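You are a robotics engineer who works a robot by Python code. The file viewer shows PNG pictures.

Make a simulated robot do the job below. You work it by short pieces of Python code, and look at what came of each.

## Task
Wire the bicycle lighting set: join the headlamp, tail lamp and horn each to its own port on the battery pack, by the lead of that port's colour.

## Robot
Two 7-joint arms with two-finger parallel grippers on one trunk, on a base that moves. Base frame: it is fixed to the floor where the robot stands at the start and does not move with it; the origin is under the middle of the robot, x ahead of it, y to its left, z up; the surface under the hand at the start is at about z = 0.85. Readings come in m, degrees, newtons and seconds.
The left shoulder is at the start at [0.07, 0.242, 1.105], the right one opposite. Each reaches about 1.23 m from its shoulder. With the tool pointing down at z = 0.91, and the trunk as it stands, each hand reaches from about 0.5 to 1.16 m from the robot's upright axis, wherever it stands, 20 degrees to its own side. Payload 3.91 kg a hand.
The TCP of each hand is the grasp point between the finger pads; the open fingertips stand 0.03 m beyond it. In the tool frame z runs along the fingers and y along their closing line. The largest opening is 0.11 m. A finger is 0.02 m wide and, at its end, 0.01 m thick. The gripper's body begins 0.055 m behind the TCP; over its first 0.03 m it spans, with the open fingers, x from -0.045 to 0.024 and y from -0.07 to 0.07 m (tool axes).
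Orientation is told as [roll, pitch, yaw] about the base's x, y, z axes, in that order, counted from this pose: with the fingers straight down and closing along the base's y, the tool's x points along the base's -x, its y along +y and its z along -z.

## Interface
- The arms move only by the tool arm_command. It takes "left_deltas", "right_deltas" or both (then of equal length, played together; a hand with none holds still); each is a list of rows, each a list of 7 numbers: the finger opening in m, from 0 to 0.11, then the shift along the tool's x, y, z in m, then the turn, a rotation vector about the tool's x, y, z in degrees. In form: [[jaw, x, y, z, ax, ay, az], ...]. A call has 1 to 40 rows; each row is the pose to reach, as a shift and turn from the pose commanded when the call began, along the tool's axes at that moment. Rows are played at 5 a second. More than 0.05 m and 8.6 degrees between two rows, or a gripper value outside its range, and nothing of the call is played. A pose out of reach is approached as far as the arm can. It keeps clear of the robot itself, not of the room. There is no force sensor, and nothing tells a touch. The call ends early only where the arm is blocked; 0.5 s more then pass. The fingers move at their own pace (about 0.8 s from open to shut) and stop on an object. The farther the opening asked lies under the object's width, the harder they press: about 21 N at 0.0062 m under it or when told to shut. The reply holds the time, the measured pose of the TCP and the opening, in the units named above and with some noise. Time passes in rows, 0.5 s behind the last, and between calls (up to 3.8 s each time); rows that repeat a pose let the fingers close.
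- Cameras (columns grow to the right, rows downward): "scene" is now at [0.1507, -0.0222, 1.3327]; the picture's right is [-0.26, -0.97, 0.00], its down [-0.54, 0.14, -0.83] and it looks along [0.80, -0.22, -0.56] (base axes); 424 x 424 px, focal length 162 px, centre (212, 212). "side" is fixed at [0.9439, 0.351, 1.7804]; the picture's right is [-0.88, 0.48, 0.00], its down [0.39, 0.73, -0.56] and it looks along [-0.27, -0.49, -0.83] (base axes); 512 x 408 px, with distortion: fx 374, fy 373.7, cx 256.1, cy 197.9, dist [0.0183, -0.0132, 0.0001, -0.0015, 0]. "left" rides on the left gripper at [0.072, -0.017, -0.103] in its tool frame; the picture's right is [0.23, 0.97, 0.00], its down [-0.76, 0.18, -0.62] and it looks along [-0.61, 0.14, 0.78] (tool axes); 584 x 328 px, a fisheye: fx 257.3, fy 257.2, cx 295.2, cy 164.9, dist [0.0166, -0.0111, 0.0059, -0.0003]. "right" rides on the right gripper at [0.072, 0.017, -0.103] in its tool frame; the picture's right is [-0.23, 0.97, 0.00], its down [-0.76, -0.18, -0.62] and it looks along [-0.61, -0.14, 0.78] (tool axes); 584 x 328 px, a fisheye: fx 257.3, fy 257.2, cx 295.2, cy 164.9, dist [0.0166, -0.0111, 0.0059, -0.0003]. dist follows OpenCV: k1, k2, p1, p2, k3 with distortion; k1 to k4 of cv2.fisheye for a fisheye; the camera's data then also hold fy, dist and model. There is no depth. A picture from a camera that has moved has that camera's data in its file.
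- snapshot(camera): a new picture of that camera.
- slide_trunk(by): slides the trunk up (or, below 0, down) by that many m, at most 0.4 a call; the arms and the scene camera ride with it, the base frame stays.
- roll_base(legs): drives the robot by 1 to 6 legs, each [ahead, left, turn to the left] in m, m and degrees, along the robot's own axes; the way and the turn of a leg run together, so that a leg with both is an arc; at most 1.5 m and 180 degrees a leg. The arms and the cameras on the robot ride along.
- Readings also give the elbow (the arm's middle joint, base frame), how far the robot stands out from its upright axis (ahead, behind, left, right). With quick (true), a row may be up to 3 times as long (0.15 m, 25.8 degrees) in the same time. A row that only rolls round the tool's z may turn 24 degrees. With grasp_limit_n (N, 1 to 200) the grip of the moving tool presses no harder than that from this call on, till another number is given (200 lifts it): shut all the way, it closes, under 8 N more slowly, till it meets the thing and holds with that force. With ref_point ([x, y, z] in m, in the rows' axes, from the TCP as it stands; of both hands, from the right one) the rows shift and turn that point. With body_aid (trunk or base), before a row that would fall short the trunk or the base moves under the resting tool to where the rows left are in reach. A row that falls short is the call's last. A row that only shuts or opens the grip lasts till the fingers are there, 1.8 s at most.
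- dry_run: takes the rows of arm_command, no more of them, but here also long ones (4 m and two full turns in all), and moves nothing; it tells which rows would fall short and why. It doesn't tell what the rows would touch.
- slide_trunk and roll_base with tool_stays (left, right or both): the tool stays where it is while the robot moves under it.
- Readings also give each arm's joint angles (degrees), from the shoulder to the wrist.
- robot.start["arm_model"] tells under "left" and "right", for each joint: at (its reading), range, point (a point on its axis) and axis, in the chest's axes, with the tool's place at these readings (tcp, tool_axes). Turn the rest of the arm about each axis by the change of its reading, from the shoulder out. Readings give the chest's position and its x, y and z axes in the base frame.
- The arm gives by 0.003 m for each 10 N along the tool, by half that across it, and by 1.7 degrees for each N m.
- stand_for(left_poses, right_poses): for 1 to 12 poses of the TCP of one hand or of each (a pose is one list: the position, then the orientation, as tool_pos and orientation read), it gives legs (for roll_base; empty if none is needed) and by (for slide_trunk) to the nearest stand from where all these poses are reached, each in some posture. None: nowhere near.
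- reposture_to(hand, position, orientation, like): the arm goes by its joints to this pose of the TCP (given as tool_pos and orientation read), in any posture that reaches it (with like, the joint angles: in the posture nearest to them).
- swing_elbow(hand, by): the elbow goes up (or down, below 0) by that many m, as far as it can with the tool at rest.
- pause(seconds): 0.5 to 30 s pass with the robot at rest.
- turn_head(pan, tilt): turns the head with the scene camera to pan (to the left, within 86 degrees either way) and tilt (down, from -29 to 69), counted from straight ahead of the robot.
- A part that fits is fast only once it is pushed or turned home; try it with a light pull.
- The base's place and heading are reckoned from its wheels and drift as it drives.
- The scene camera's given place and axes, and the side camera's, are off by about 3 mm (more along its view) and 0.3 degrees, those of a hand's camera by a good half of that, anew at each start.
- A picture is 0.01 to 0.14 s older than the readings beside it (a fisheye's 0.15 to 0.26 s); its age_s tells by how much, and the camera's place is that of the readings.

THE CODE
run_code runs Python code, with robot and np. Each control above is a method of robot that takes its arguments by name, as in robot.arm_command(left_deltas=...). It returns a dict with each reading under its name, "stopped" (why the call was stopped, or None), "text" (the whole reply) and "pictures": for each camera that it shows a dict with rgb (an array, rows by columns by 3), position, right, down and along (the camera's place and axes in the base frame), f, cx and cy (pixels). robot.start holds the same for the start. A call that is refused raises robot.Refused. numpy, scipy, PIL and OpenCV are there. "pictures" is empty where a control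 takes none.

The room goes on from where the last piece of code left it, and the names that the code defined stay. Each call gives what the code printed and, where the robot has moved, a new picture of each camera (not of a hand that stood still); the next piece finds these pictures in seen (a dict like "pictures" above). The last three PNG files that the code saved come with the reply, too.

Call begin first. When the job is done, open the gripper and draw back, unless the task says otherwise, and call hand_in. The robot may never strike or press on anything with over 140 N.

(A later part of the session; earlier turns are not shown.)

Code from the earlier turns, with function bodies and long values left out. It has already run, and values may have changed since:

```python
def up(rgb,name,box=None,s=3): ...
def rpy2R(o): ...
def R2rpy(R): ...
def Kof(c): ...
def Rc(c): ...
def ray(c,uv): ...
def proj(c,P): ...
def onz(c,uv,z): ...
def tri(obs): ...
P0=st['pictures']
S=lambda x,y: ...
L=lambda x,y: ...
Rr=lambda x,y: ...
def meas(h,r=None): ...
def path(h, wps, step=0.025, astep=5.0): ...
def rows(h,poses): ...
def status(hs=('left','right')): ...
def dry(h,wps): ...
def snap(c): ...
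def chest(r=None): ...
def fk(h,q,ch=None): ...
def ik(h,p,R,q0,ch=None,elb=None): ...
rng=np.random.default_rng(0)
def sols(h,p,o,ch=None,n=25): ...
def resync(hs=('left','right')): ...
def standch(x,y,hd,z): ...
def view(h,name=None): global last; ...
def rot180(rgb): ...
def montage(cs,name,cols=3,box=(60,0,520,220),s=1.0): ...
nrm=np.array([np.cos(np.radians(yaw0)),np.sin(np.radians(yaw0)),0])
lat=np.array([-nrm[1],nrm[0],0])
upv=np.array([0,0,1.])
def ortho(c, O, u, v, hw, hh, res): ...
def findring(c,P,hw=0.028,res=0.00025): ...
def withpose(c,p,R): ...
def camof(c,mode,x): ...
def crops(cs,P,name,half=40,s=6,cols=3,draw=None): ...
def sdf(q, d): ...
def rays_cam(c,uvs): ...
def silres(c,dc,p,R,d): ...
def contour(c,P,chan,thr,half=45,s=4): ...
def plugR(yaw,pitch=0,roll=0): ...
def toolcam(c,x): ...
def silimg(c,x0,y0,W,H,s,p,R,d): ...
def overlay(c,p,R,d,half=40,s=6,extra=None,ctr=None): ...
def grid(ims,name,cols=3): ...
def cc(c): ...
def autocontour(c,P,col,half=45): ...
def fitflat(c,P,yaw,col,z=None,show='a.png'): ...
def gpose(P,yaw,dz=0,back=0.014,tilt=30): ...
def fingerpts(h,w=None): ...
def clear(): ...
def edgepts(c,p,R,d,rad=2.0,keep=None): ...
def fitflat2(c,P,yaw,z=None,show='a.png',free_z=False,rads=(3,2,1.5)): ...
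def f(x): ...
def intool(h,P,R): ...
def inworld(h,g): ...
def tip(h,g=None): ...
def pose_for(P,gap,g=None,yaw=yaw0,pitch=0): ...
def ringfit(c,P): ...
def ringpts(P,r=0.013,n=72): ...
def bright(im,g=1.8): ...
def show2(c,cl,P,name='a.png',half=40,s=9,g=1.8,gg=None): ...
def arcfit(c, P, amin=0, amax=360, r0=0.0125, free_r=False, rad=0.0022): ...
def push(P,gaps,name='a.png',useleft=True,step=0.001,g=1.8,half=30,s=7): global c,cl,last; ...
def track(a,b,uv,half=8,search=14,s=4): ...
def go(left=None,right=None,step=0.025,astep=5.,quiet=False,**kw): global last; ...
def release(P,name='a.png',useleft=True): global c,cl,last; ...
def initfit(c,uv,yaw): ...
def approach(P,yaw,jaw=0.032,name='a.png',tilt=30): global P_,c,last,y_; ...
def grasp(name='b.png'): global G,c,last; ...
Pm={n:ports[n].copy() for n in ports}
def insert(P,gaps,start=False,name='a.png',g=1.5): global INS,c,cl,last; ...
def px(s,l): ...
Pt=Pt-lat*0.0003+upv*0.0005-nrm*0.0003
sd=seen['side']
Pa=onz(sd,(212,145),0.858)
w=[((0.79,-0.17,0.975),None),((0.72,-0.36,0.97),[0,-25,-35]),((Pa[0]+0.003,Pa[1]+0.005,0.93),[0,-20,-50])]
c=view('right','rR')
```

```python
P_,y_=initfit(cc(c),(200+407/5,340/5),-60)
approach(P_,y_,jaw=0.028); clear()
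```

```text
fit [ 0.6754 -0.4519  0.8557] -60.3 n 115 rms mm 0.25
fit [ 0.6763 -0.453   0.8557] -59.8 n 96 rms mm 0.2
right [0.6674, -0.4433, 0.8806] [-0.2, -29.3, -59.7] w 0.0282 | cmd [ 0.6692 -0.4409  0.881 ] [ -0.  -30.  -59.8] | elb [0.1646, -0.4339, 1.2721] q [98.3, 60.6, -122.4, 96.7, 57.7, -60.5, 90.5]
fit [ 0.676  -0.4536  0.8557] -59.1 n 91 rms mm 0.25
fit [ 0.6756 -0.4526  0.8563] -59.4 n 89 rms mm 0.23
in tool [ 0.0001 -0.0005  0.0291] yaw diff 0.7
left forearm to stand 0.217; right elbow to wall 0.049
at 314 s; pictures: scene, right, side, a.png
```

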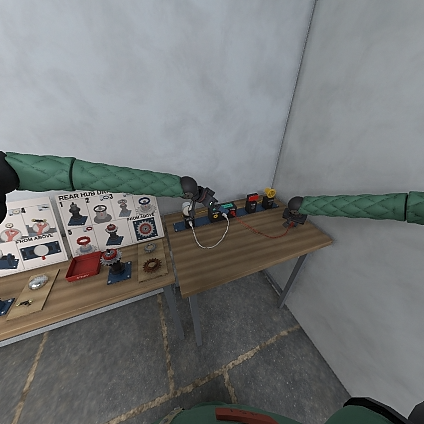

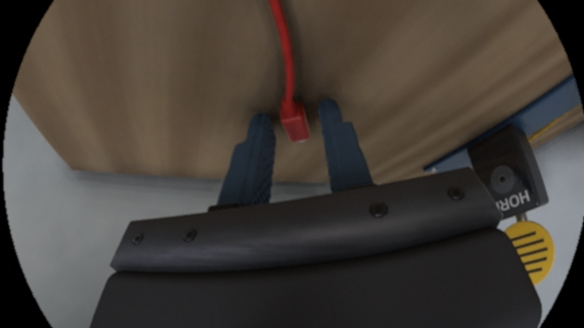

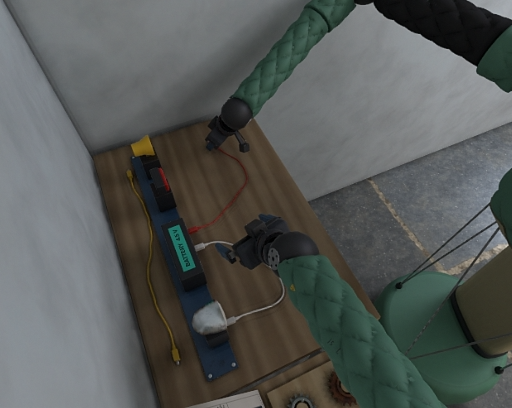

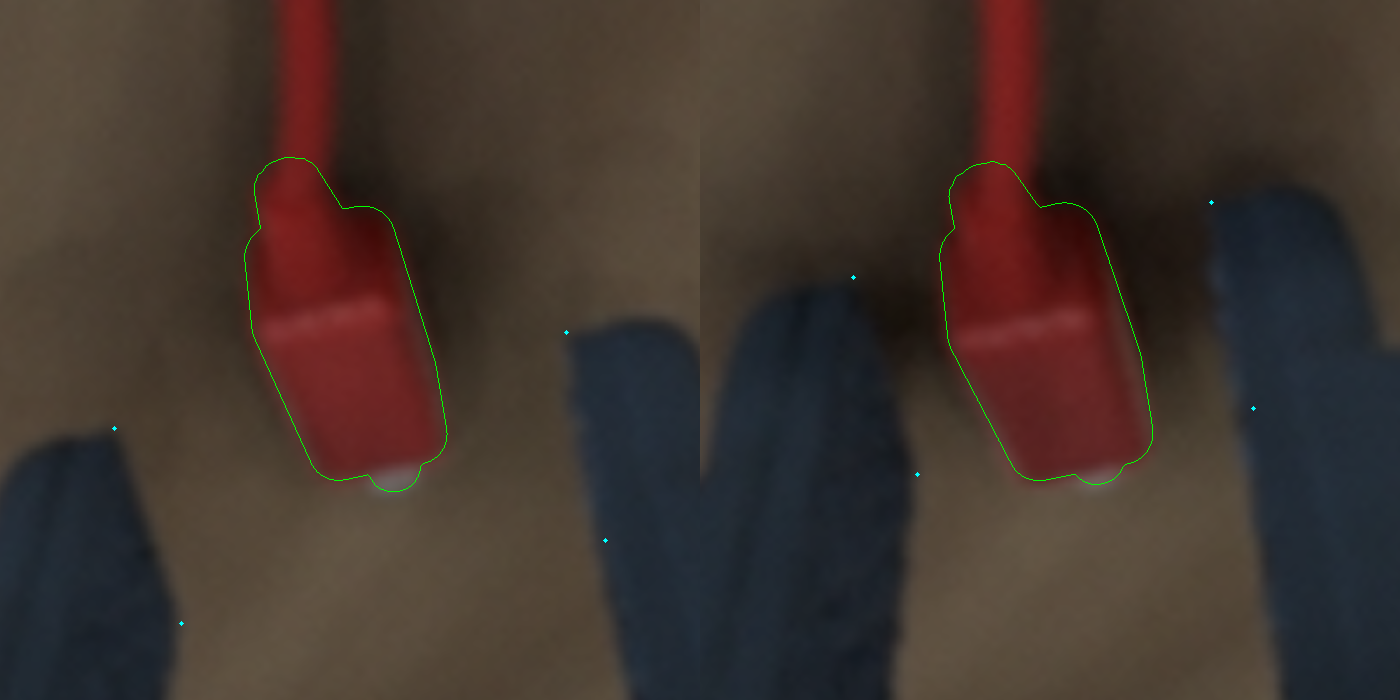

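```python
grasp()
Pt=Pm['tail']+np.array([-0.001,0.001,0.0008])
p,R=pose_for(Pt,0.03)
go(right=[((0.72,-0.35,0.926),[0,-30,-25]),(p-nrm*0.025,R),(p,R)],step=0.012,astep=4)
wl=[((0.778,-0.17,1.02),[0,-48,-80]),((0.782,-0.20,0.955),[0,-48,-80])]
dry('left',wl); go(left=wl,step=0.02); clear()
last=robot.pause(seconds=0.5)
c=view('right','appr'); cl=view('left','appr'); show2(c,cl,Pt,g=2.0)
arcfit(cc(c),Pt,115,245,r0=0.0125)
```

```text
right [0.6676, -0.442, 0.9244] [-0.5, -29.5, -59.4] w 0.012 | cmd [ 0.6692 -0.4409  0.924 ] [ -0.  -30.  -59.8] | elb [0.1559, -0.4375, 1.2838] q [100.5, 61.6, -120.8, 98.0, 59.4, -63.6, 88.2]
right [0.7956, -0.2992, 0.9248] [0.4, -29.5, -4.2] w 0.012 | cmd [ 0.7979 -0.2979  0.9251] [  0.  -30.   -4.4] | elb [0.2467, -0.4074, 1.2891] q [100.0, 51.4, -120.6, 93.8, 76.8, -40.5, 35.2]
every row is in reach
left [0.7804, -0.2, 0.9566] [0.1, -48.3, -80.4] w 0.1103 | cmd [ 0.782 -0.2    0.955] [ -0. -48. -80.] | elb [0.733, 0.4194, 1.2602] q [93.2, 9.5, -111.1, 84.3, 70.6, -24.0, 31.0]
left forearm to stand 0.199; right elbow to wall 0.083
arc d lat,z,r mm [-0.93  1.56 12.5 ] n 33 med 0.1
at 326 s; pictures: scene, right, left, side, b.png, a.png
```

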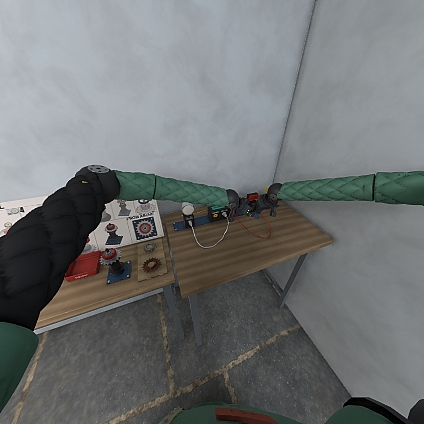

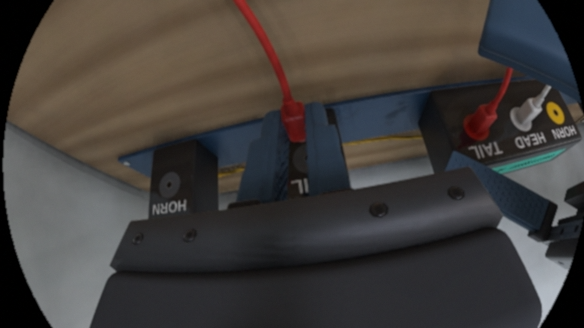

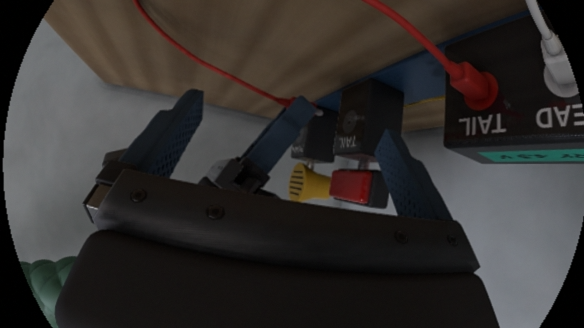

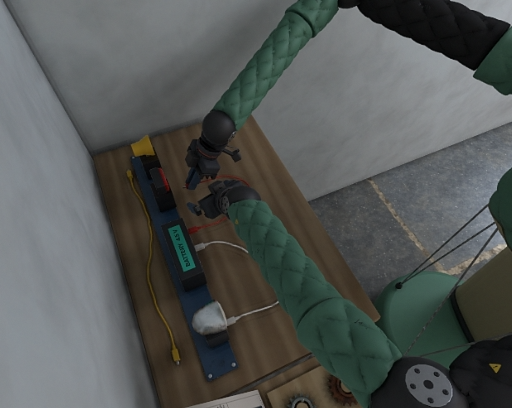

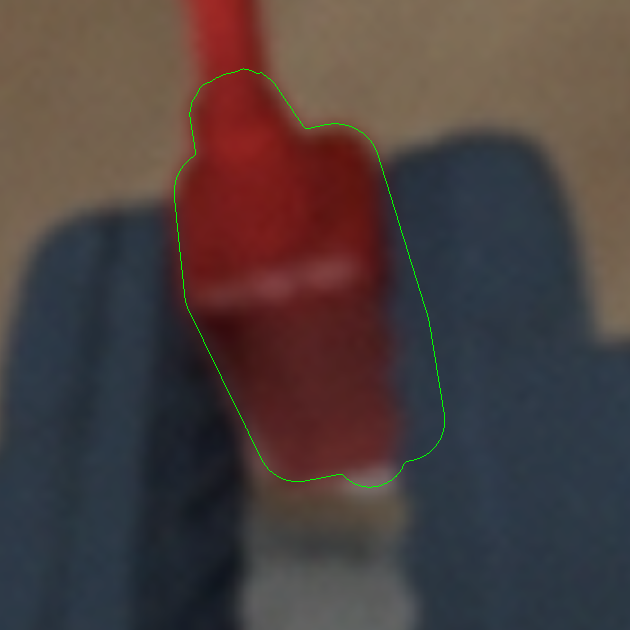

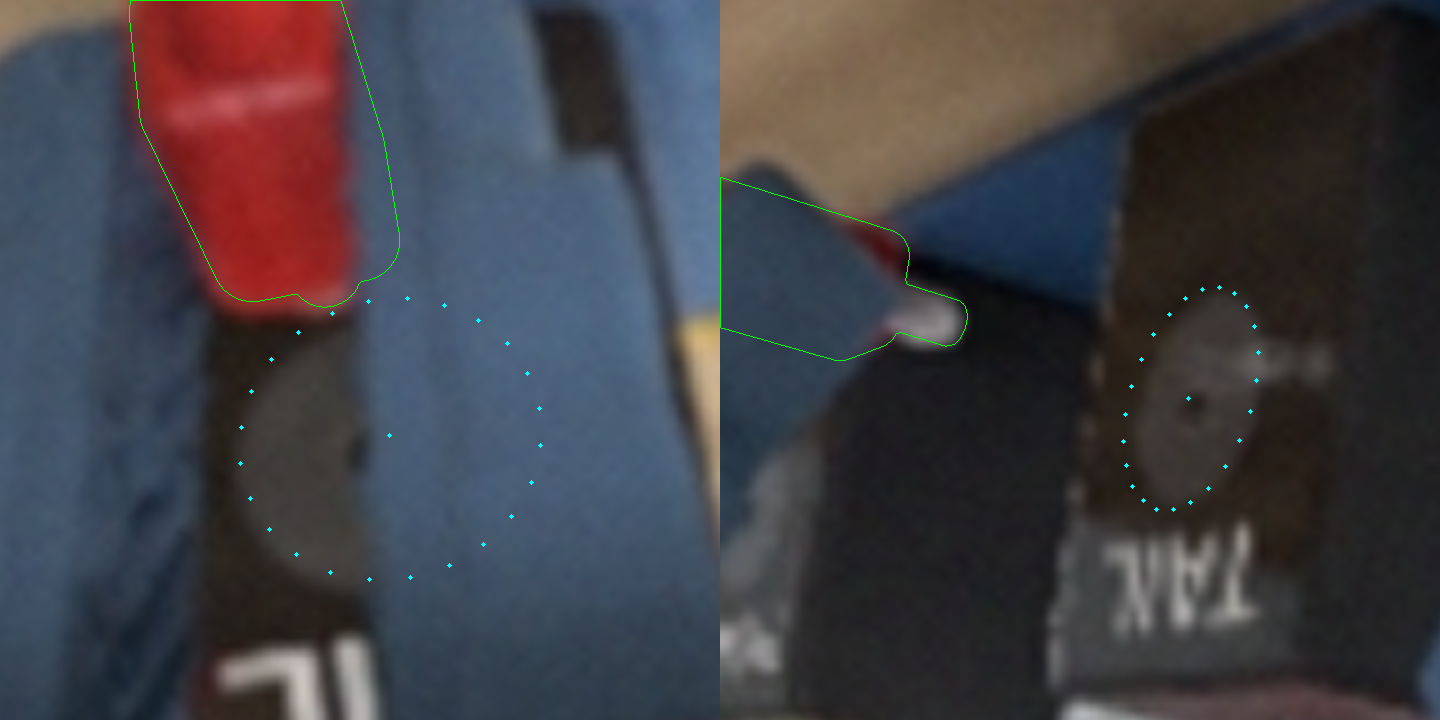

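```python
Pt=Pt-lat*0.0009+nrm*0.001
p,R=pose_for(Pt,0.011)
go(right=[(p,R)],step=0.004); last=robot.pause(seconds=0.5)
c=view('right','appr'); cl=view('left','appr'); show2(c,cl,Pt,half=30,s=12,g=2.4)
arcfit(cc(c),Pt,105,180,r0=0.0125)
```

```text
right [0.8163, -0.301, 0.9251] [0.2, -29.6, -4.3] w 0.012 | cmd [ 0.8177 -0.3003  0.9251] [  0.  -30.   -4.4] | elb [0.2619, -0.4026, 1.2929] q [100.4, 49.4, -121.0, 91.2, 79.1, -40.3, 33.7]
arc d lat,z,r mm [ 0.47  1.63 12.5 ] n 19 med 0.1
at 328 s; pictures: scene, right, side, a.png
```

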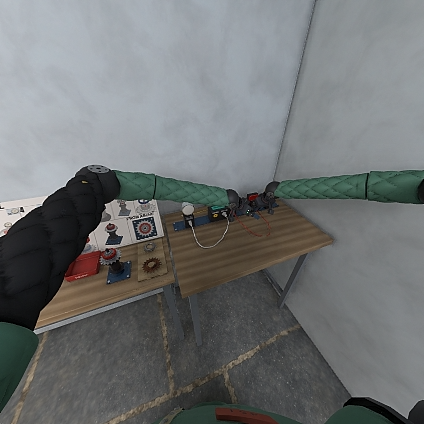

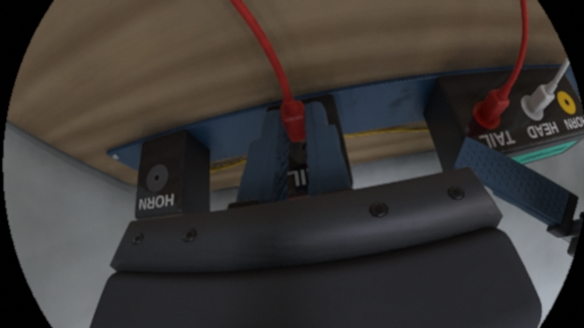

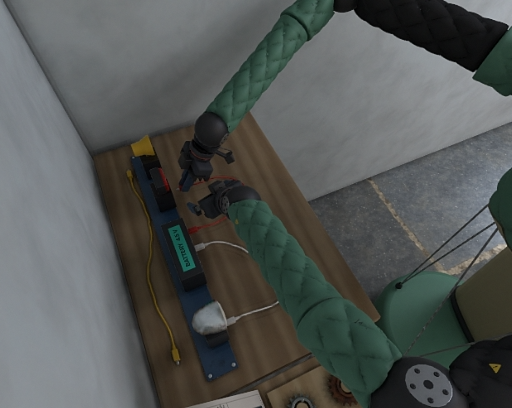

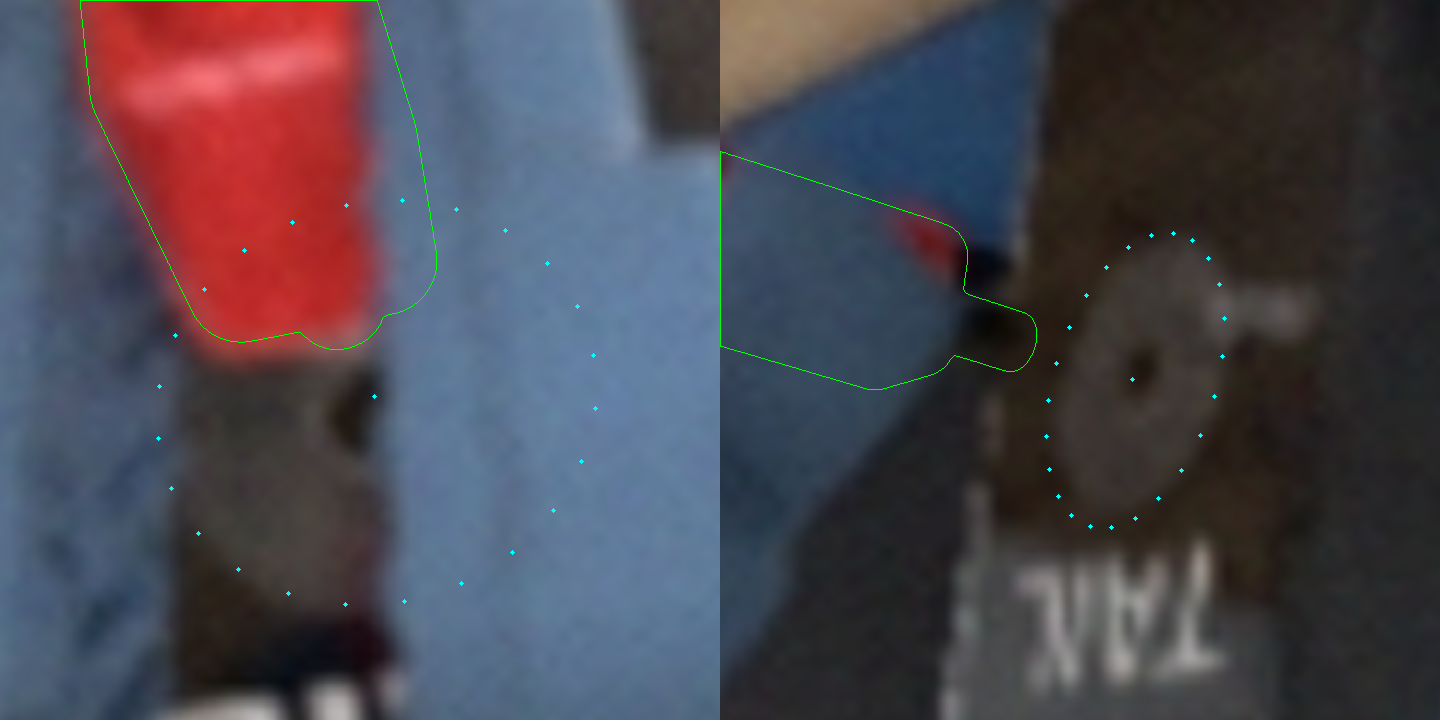

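```python
Pt=Pt+lat*0.0001+nrm*0.0003
insert(Pt,[0.003,-0.002,-0.005,-0.008,-0.011,-0.013,-0.015],start=True,g=2.0)
```

```text
cmd depth -3.0  seen -3.0  lag 0.0  up 0.0 | reading [0. 0. 0.] [0.3, -29.6, -4.3] slip px [ 0. -0.]
cmd depth 2.0  seen 1.3  lag 0.7  up -0.5 | reading [-0.9  0.2  0. ] [0.4, -29.5, -4.2] slip px [0. 0.]
cmd depth 5.0  seen 4.1  lag 0.9  up -0.7 | reading [-1.7 -0.1 -0.6] [0.3, -29.2, -4.3] slip px [-0.  -0.1]
cmd depth 8.0  seen 6.0  lag 2.0  up -0.5 | reading [-1.3  0.9 -0.6] [0.3, -29.1, -4.3] slip px [-0.1 -0. ]
cmd depth 11.0  seen 8.5  lag 2.5  up 0.4 | reading [-2.6  0.7 -0.8] [0.4, -29.0, -4.3] slip px [-0.1  0. ]
cmd depth 13.0  seen 9.8  lag 3.2  up 0.4 | reading [-3.3 -0.8  0.5] [0.4, -29.0, -4.3] slip px [-0.  0.]
cmd depth 15.0  seen 10.6  lag 4.4  up 0.2 | reading [-3.9  1.3 -0.6] [0.4, -29.1, -4.3] slip px [-0.1 -0. ]
at 339 s; pictures: scene, right, side, a.png
```

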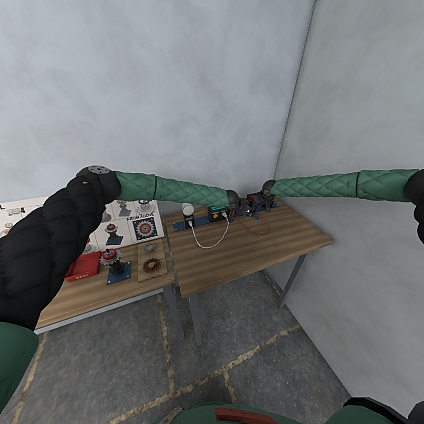

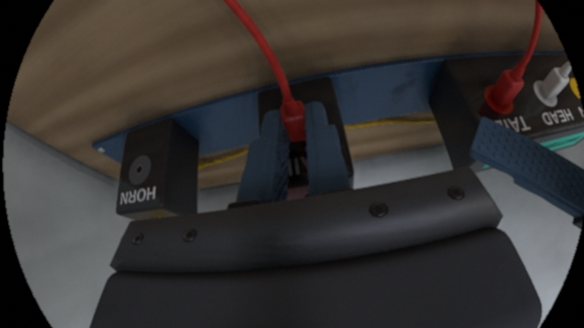

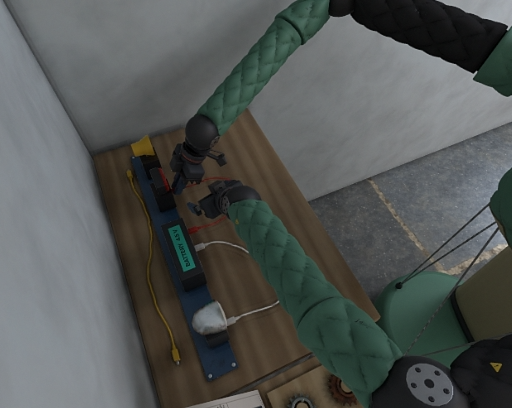

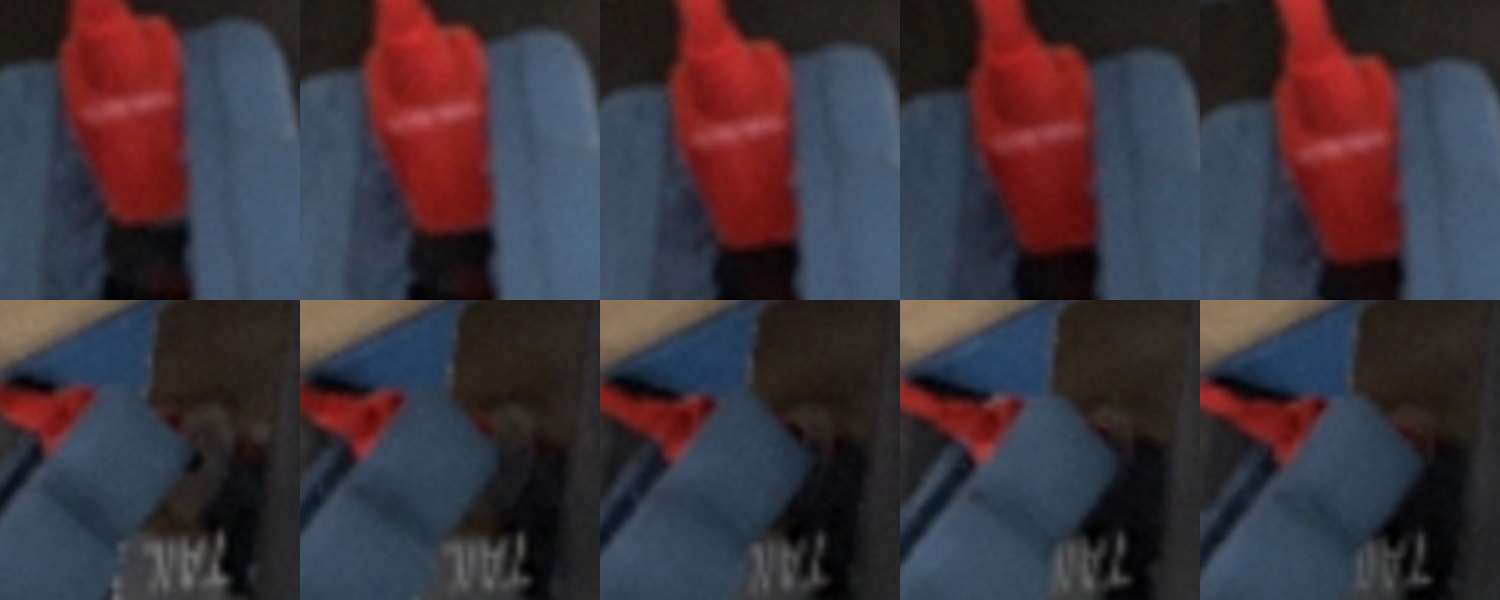

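```python
last=robot.pause(seconds=0.5); status()
print('cmd gap mm',((Pt-tip('right'))@nrm*1000).round(1))
insert(Pt,[-0.0162,-0.0174],g=2.0)
```

```text
left [0.7801, -0.1999, 0.9567] [0.1, -48.3, -80.5] w 0.1103 | cmd [ 0.782 -0.2    0.955] [ -0. -48. -80.] | elb [0.7327, 0.4176, 1.2622] q [93.0, 9.4, -111.2, 84.1, 70.6, -23.9, 30.9]
right [0.8388, -0.3023, 0.9245] [0.4, -29.1, -4.3] w 0.012 | cmd [ 0.844  -0.3022  0.9251] [  0.  -30.   -4.4] | elb [0.2823, -0.3914, 1.2888] q [99.3, 47.0, -120.3, 87.2, 82.1, -40.4, 30.9]
cmd gap mm -15.0
cmd depth 16.2  seen 15.9  lag 0.3  up -3.0 | reading [-5.   1.3 -0.5] [0.3, -28.9, -4.3] slip px [-0.1  0. ]
cmd depth 17.4  seen 10.8  lag 6.6  up 0.3 | reading [-6.1  1.2 -0.4] [0.3, -28.8, -4.2] slip px [-0.2  0. ]
at 341 s; pictures: scene, side, a.png
```

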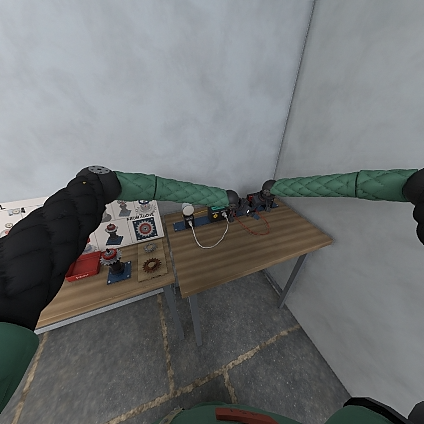

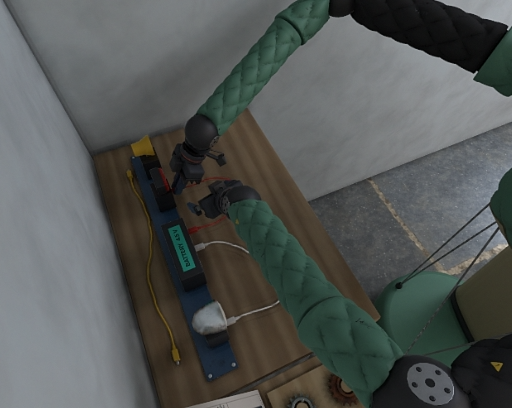

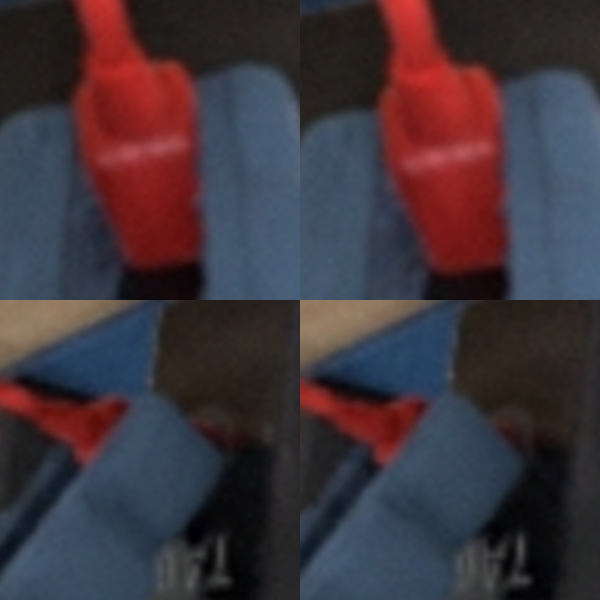

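```python
INS['hu']=proj(cc(INS['cl']),Pt-upv*0.03-lat*0.024)
insert(Pt,[-0.0088,-0.015,-0.0113],name='b.png',g=2.0)
release(Pt); Ptail=Pt.copy()
```

```text
cmd depth 8.8  seen 10.2  lag -1.4  up 0.5 | reading [ 2.   1.3 -0.9] [0.3, -29.5, -4.2] slip px [-0.2 -0. ]
cmd depth 15.0  seen 10.3  lag 4.7  up 0.8 | reading [-3.9  1.3 -0.6] [0.4, -29.0, -4.4] slip px [-0.3 -0. ]
cmd depth 11.3  seen 10.3  lag 1.0  up 0.8 | reading [-0.3  1.3 -0.7] [0.2, -29.4, -4.4] slip px [-0.3  0. ]
right [0.8186, -0.302, 0.9615] [0.3, -29.8, -4.3] w 0.0699 | cmd [ 0.8203 -0.3004  0.9611] [  0.  -30.   -4.4] | elb [0.2582, -0.402, 1.3084] q [102.3, 49.9, -120.0, 91.7, 80.9, -42.4, 32.4]
at 352 s; pictures: scene, right, side, b.png, a.png
```

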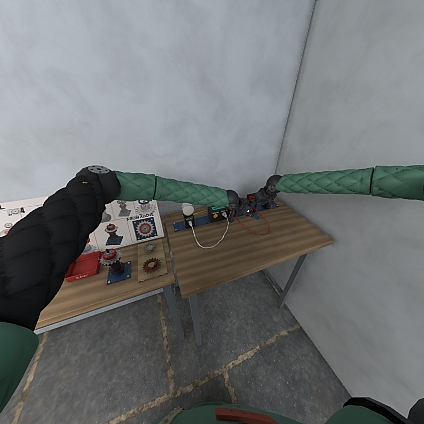

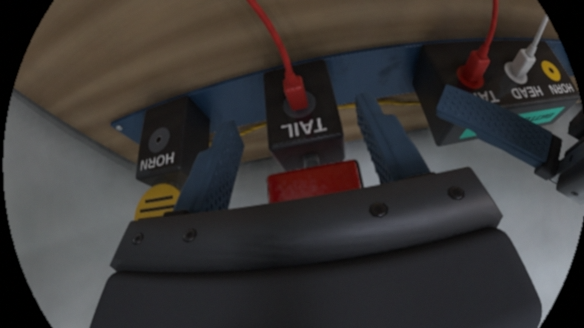

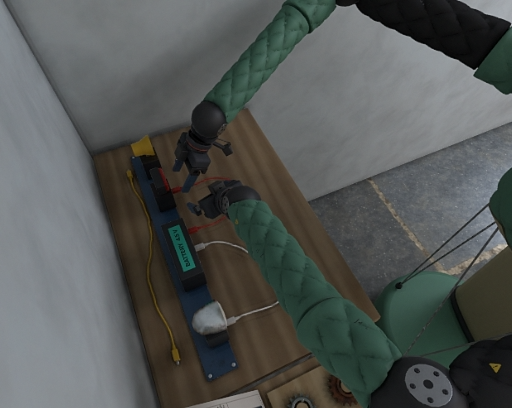

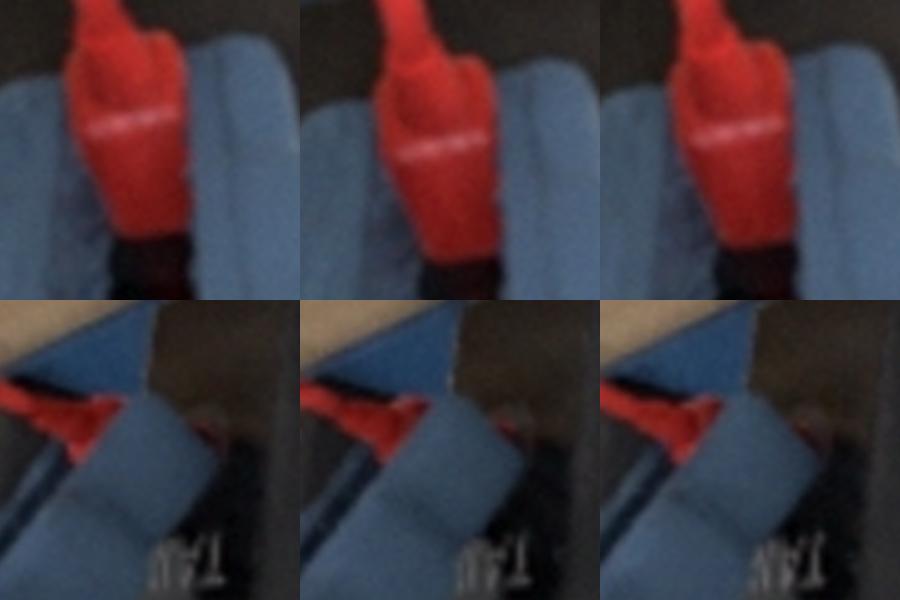

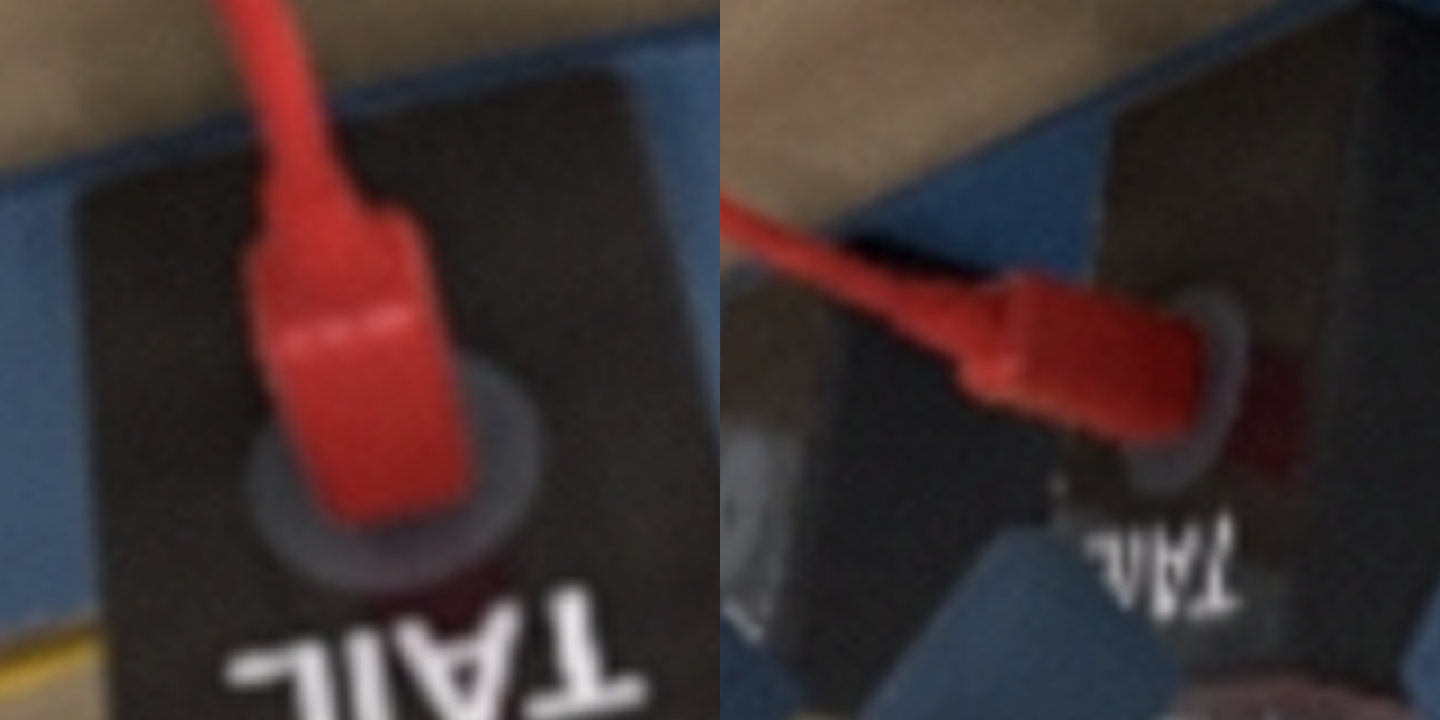

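```python
go(left=[((0.775,-0.19,1.02),None),((0.76,0.05,1.12),[0,-45,-80]),((0.72,0.30,1.22),[0,-40,-70])],step=0.025); clear()
go(right=[((0.78,-0.30,1.0),None),((0.80,-0.30,1.12),[0,-15,-30]),((0.92,-0.33,1.12),[0,0,-94])]); clear()
last=robot.pause(seconds=0.5); cA=view('right','backR')
go(right=[((0.90,-0.15,1.12),[0,0,-4]),((0.94,0.0,1.12),[0,0,86])]); clear()
last=robot.pause(seconds=0.5); cB=view('right','backL')
up(cA['rgb'],'a.png',(100,0,500,200),3.5); up(cB['rgb'],'b.png',(100,0,500,200),3.5)
```

```text
left [0.7186, 0.3014, 1.2188] [0.2, -40.4, -70.3] w 0.1103 | cmd [0.72 0.3  1.22] [ -0. -40. -70.] | elb [0.5845, 0.9137, 1.3817] q [123.7, 64.0, -111.4, 132.1, 93.6, -48.6, 19.7]
left forearm to stand 0.316; right elbow to wall 0.087
right [0.9203, -0.3307, 1.118] [-0.6, 0.2, -93.7] w 0.0699 | cmd [ 0.92 -0.33  1.12] [  0.   0. -94.] | elb [0.4091, -0.2892, 1.3599] q [106.1, 29.0, -117.8, 52.8, 113.2, -83.4, 92.9]
left forearm to stand 0.316; right elbow to wall 0.212
right [0.939, -0.001, 1.1191] [0.5, -0.1, 86.2] w 0.0699 | cmd [0.94 0.   1.12] [ 0.  0. 86.] | elb [0.4758, -0.2172, 1.3492] q [102.4, 19.3, -103.0, 70.6, 103.9, -85.7, -56.5]
left forearm to stand 0.314; right elbow to wall 0.289
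at 372 s; pictures: scene, right, left, side, a.png, b.png
```

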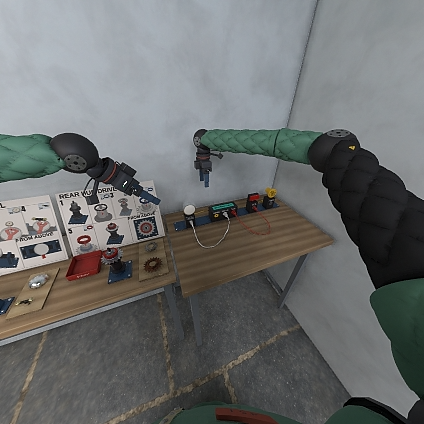

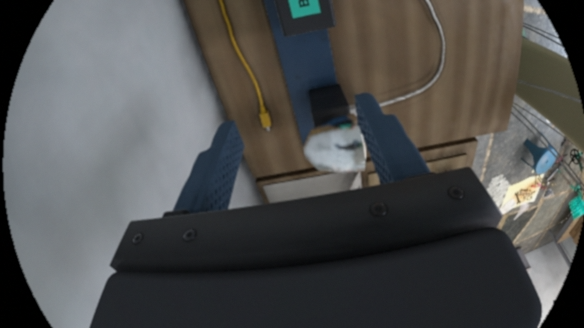

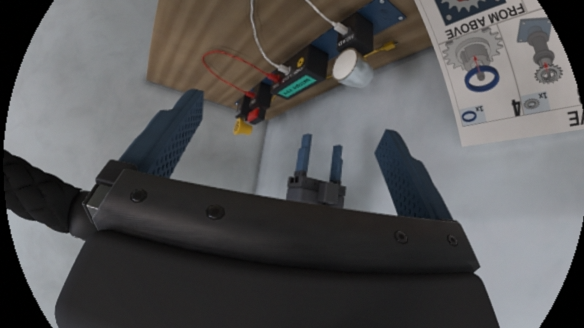

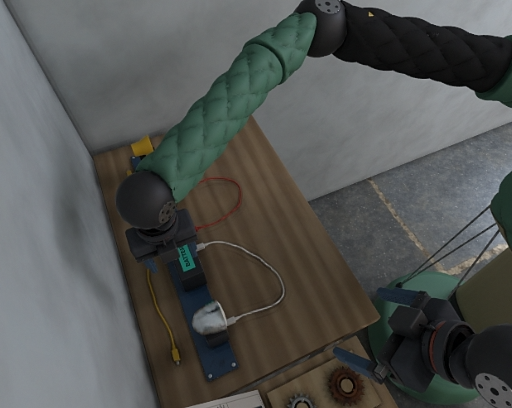

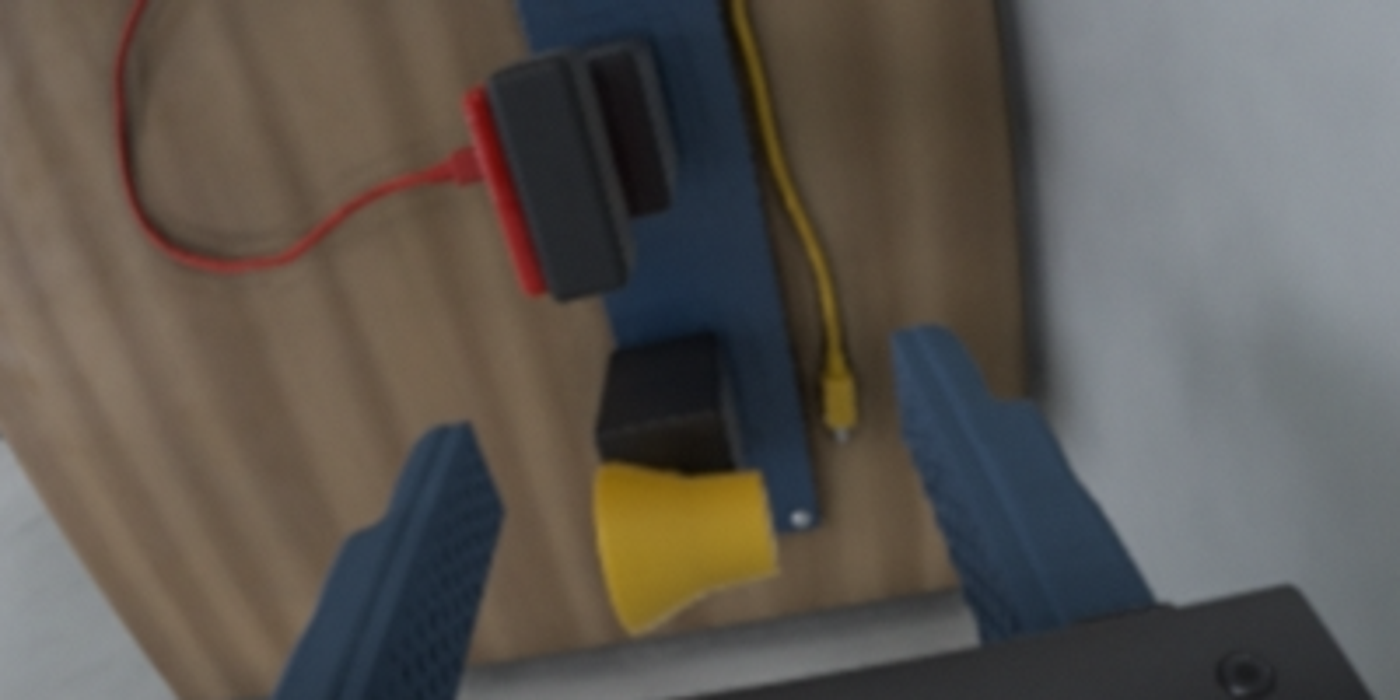

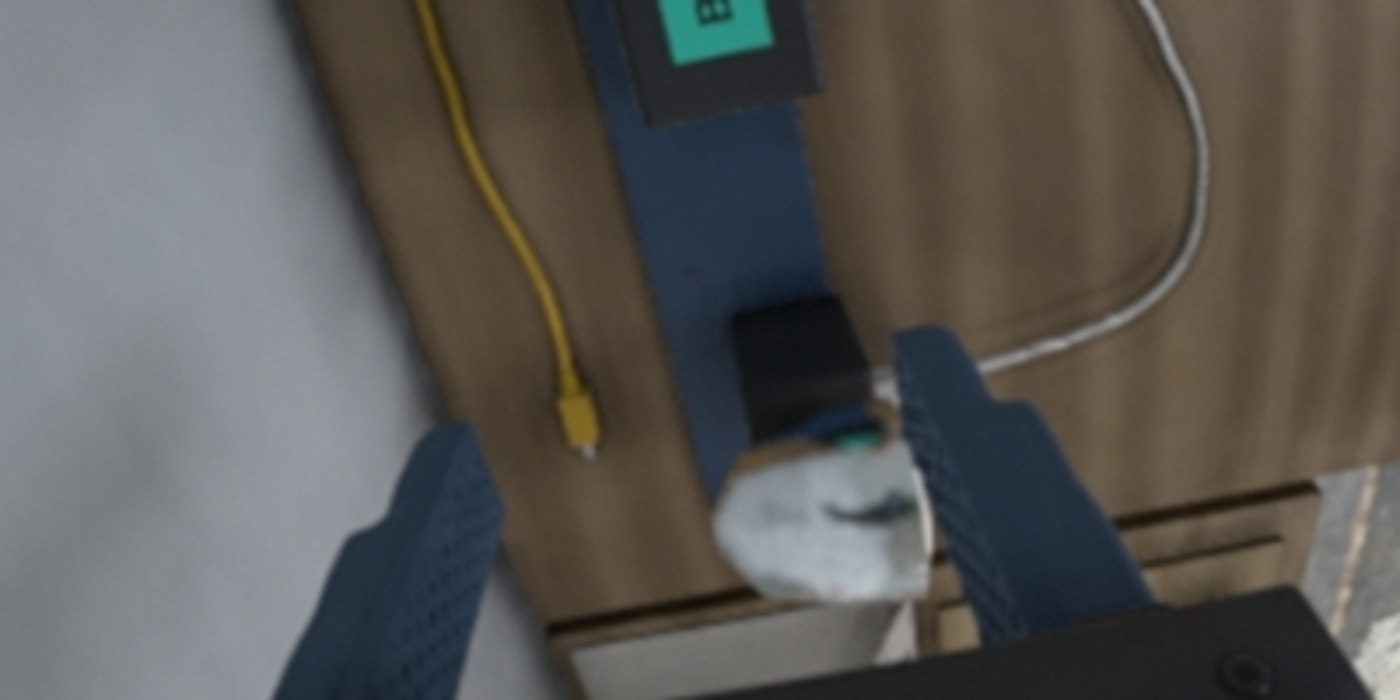

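```python
U=lambda x,y:(100+x/3.5-.36,y/3.5-.36)
kA,kB=cc(cA),cc(cB)
O=Pm['bw']
def nl(P): return np.array([(P-O)@nrm,(P-O)@lat,P[2]]).round(4)
PyL,yyL=initfit(kB,U(578,418),80); PyR,yyR=initfit(kA,U(840,400),-103)
print('yL',nl(PyL),'yR',nl(PyR))
for uv in[(290,0),(370,230),(445,415),(548,625)]: print('edge B',nl(onz(kB,U(*uv),0.849)))
for uv in[(995,0),(1018,200),(1026,380)]: print('edge A',nl(onz(kA,U(*uv),0.849)))
for uv in[(272,0),(350,230),(1020,20),(1045,300)]: print('shadow',nl(onz(kB if uv[0]<500 else kA,U(*uv),0.849)))
print('rail back',nl(onz(kB,U(655,310),0.852)),nl(onz(kA,U(790,330),0.852)))
sd0=P0['side']
print('lamp back',nl(tri([(kB,U(714,525)),(sd0,S(448,925))])[0]),tri([(kB,U(714,525)),(sd0,S(448,925))])[1])
print('horn back',nl(tri([(kA,U(770,520)),(sd0,S(208,240))])[0]))
print('batt corner',nl(tri([(kB,U(645,125)),(sd0,S(408,768))])[0]))
# wall from the room corner
rs=[(P0['side'],(60/2.5,85/2.5)),(P0['scene'],(880/3,60/3)),(P0['right'],(702/2.5,490/2.5))]
A=np.zeros((2,2));b=np.zeros(2)
for k,uv in rs:
    o,d=ray(k,uv); d=d[:2]/np.linalg.norm(d[:2]); M=np.eye(2)-np.outer(d,d); A+=M;b+=M@o[:2]
print('corner',nl(np.r_[np.linalg.solve(A,b),1]))
for uv in[(427,0),(465,140),(520,245),(560,340)]: print('cable',nl(onz(kB,U(*uv),0.851)))
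for uv in[(738,0),(770,140),(815,250),(835,340)]: print('cable',nl(onz(kA,U(*uv),0.851)))
sd=seen['side']; up(sd['rgb'],'a.png',(90,150,260,390),5)
up(seen['left']['rgb'],'b.png',(250,110,400,230),7)
```

```text
fit [1.0239 0.1039 0.8557] 83.1 n 50 rms mm 0.35
fit [ 0.9536 -0.4596  0.8557] -98.1 n 53 rms mm 0.47
yL [0.1279 0.2192 0.8557] yR [ 0.101  -0.348   0.8557]
edge B [0.1923 0.0007 0.849 ]
edge B [0.1932 0.1091 0.849 ]
edge B [0.1921 0.206  0.849 ]
edge B [0.1842 0.3445 0.849 ]
edge A [ 0.1928 -0.1809  0.849 ]
edge A [ 0.1937 -0.269   0.849 ]
edge A [ 0.1932 -0.3586  0.849 ]
shadow [ 0.1999 -0.0025  0.849 ]
shadow [0.2022 0.1063 0.849 ]
shadow [ 0.2025 -0.1902  0.849 ]
shadow [ 0.204  -0.3185  0.849 ]
rail back [0.0814 0.1775 0.852 ] [ 0.0845 -0.3116  0.852 ]
lamp back [0.0618 0.1994 0.9911] [0.0017 0.0017]
horn back [ 0.0628 -0.308   0.9997]
batt corner [0.0571 0.0837 0.9346]
corner [ 0.1922 -0.4933  1.    ]
cable [0.1365 0.022  0.851 ]
cable [0.1391 0.0834 0.851 ]
cable [0.1303 0.1344 0.851 ]
cable [0.1263 0.1819 0.851 ]
cable [ 0.0905 -0.1664  0.851 ]
cable [ 0.0914 -0.2259  0.851 ]
cable [ 0.1015 -0.277   0.851 ]
cable [ 0.1037 -0.3209  0.851 ]
at 372 s; pictures: a.png, b.png
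```

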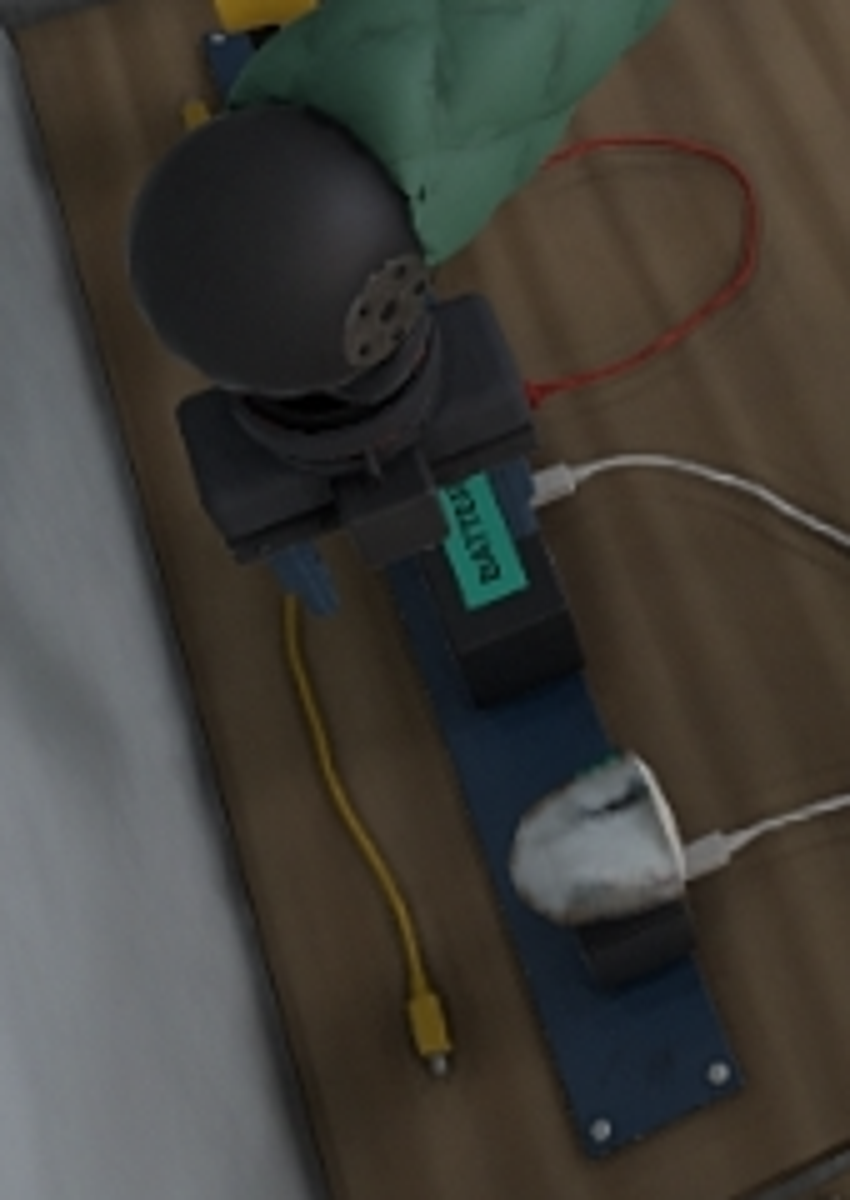

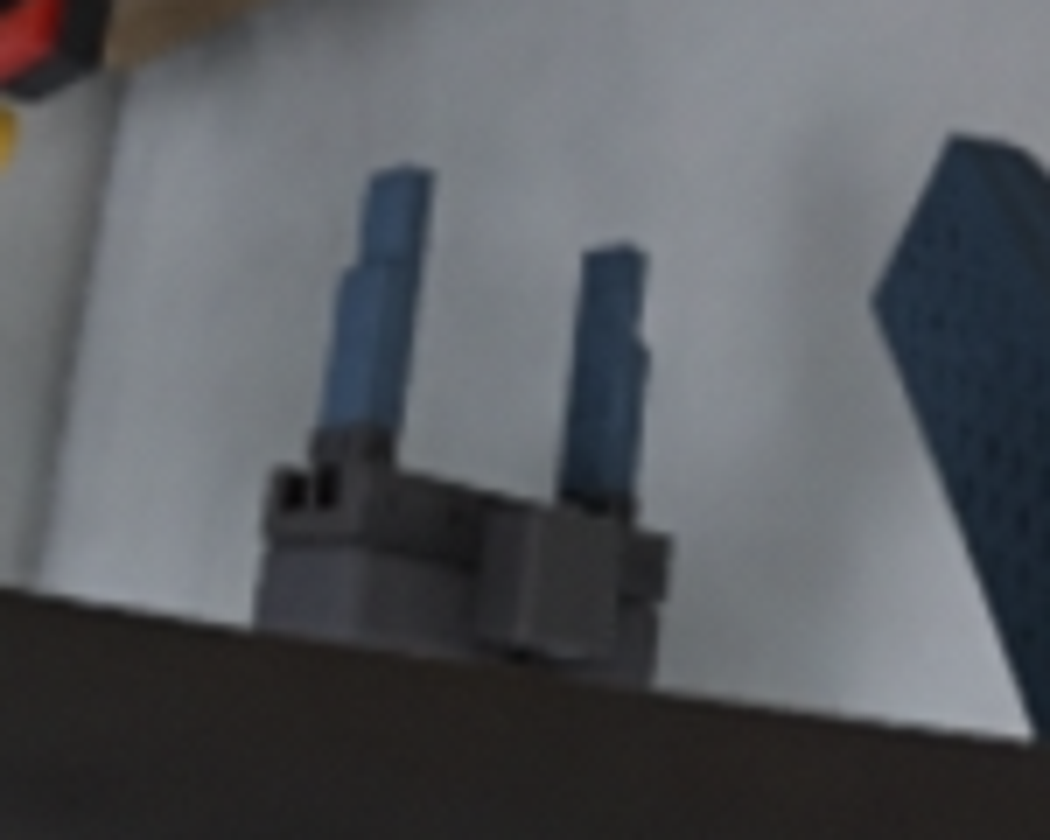

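```python
def boxpts(lo,hi,n=7):
    g=[np.linspace(a,b,n) for a,b in zip(lo,hi)]; return np.stack(np.meshgrid(*g),-1).reshape(-1,3)
sph=rng.normal(size=(400,3)); sph/=np.linalg.norm(sph,axis=1)[:,None]
GP=np.vstack([boxpts([-.024,-.066,-.115],[.024,.066,-.055],9),boxpts([-.047,-.022,-.105],[-.024,.022,-.058],4),boxpts([-.035,-.035,-.15],[.035,.035,-.115],4),
              sph*0.06+[0,0,-.19],boxpts([.055,-.005,-.135],[.102,.04,-.085],4),boxpts([-.01,-.028,-.055],[.01,.028,0.02],5)])
OB={'batt':([0,-.087,.85],[.058,.087,.937]),'hpost':([0,.183,.85],[.042,.237,.95]),'hlamp':([-.01,.178,.955],[.064,.242,1.025]),
    'tpost':([0,-.227,.85],[.042,-.173,.95]),'tlamp':([-.01,-.237,.95],[.03,-.163,1.01]),'npost':([0,-.356,.85],[.042,-.302,.95]),'horn':([-.012,-.362,.955],[.065,-.296,1.03])}
B=np.array([nrm,lat,upv])
def clearance(p,R):
    Q=(p+GP@R.T-[O[0],O[1],0])@B.T; d={'wall':0.193-Q[:,0].max()}
    for k,(lo,hi) in OB.items(): d[k]=np.linalg.norm(np.maximum(np.maximum(np.array(lo)-Q,Q-np.array(hi)),0),axis=1).min()
    return d
def W(n,l,z): return np.array([O[0],O[1],0])+nrm*n+lat*l+upv*z
p,o=gpose(PyL,yyL); print('plug',{k:round(v,3) for k,v in clearance(p,rpy2R(o)).items()})
cl_l=[0.022,0.083,0.134,0.182,0.2]; cl_n=[0.1365,0.139,0.130,0.126,0.127]
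res=[]
for l in np.arange(0.06,0.2,0.01):
    n=np.interp(l,cl_l,cl_n); cy=85.6-np.degrees(np.arctan((np.interp(l+.015,cl_l,cl_n)-np.interp(l-.015,cl_l,cl_n))/0.03))
    for fam in(0,-180):
      for t in(0,10,20,30):
        for mis in range(-45,46,15):
            tt=np.radians(t); p,o=gpose(W(n,l,0),cy+fam+mis,-0.001,back=0.03*np.sin(tt)-(0.006*np.cos(tt) if t else 0),tilt=t)
            d=clearance(p,rpy2R(o)); res.append((abs(mis),t,round(min(d.values()),3),round(l,2),round(cy+fam+mis),min(d,key=d.get)))
for m in(0,15,30,45):
    for t in(0,10,20,30):
        print(max([r for r in res if r[0]==m and r[1]==t],key=lambda r:r[2]))
```

```text
plug {'wall': np.float64(0.0), 'batt': np.float64(0.023), 'hpost': np.float64(0.018), 'hlamp': np.float64(0.0), 'tpost': np.float64(0.228), 'tlamp': np.float64(0.22), 'npost': np.float64(0.355), 'horn': np.float64(0.348)}
(0, 0, np.float64(0.0), np.float64(0.18), 87, 'hlamp')
(0, 10, np.float64(-0.0), np.float64(0.18), 87, 'wall')
(0, 20, np.float64(0.0), np.float64(0.17), -90, 'hlamp')
(0, 30, np.float64(0.001), np.float64(0.19), 85, 'wall')
(15, 0, np.float64(-0.003), np.float64(0.17), 75, 'wall')
(15, 10, np.float64(-0.001), np.float64(0.17), -75, 'wall')
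(15, 20, np.float64(0.001), np.float64(0.17), 75, 'hlamp')
(15, 30, np.float64(0.003), np.float64(0.16), 75, 'batt')
(30, 0, np.float64(-0.002), np.float64(0.17), 120, 'wall')
(30, 10, np.float64(0.001), np.float64(0.16), -60, 'hlamp')
(30, 20, np.float64(-0.0), np.float64(0.06), 53, 'wall')
(30, 30, np.float64(0.0), np.float64(0.06), 53, 'batt')
(45, 0, np.float64(0.003), np.float64(0.19), -50, 'wall')
(45, 10, np.float64(0.003), np.float64(0.14), 47, 'wall')
(45, 20, np.float64(0.0), np.float64(0.06), 38, 'batt')
(45, 30, np.float64(0.0), np.float64(0.06), 38, 'batt')
at 372 s; pictures: none, as the robot has not moved
```

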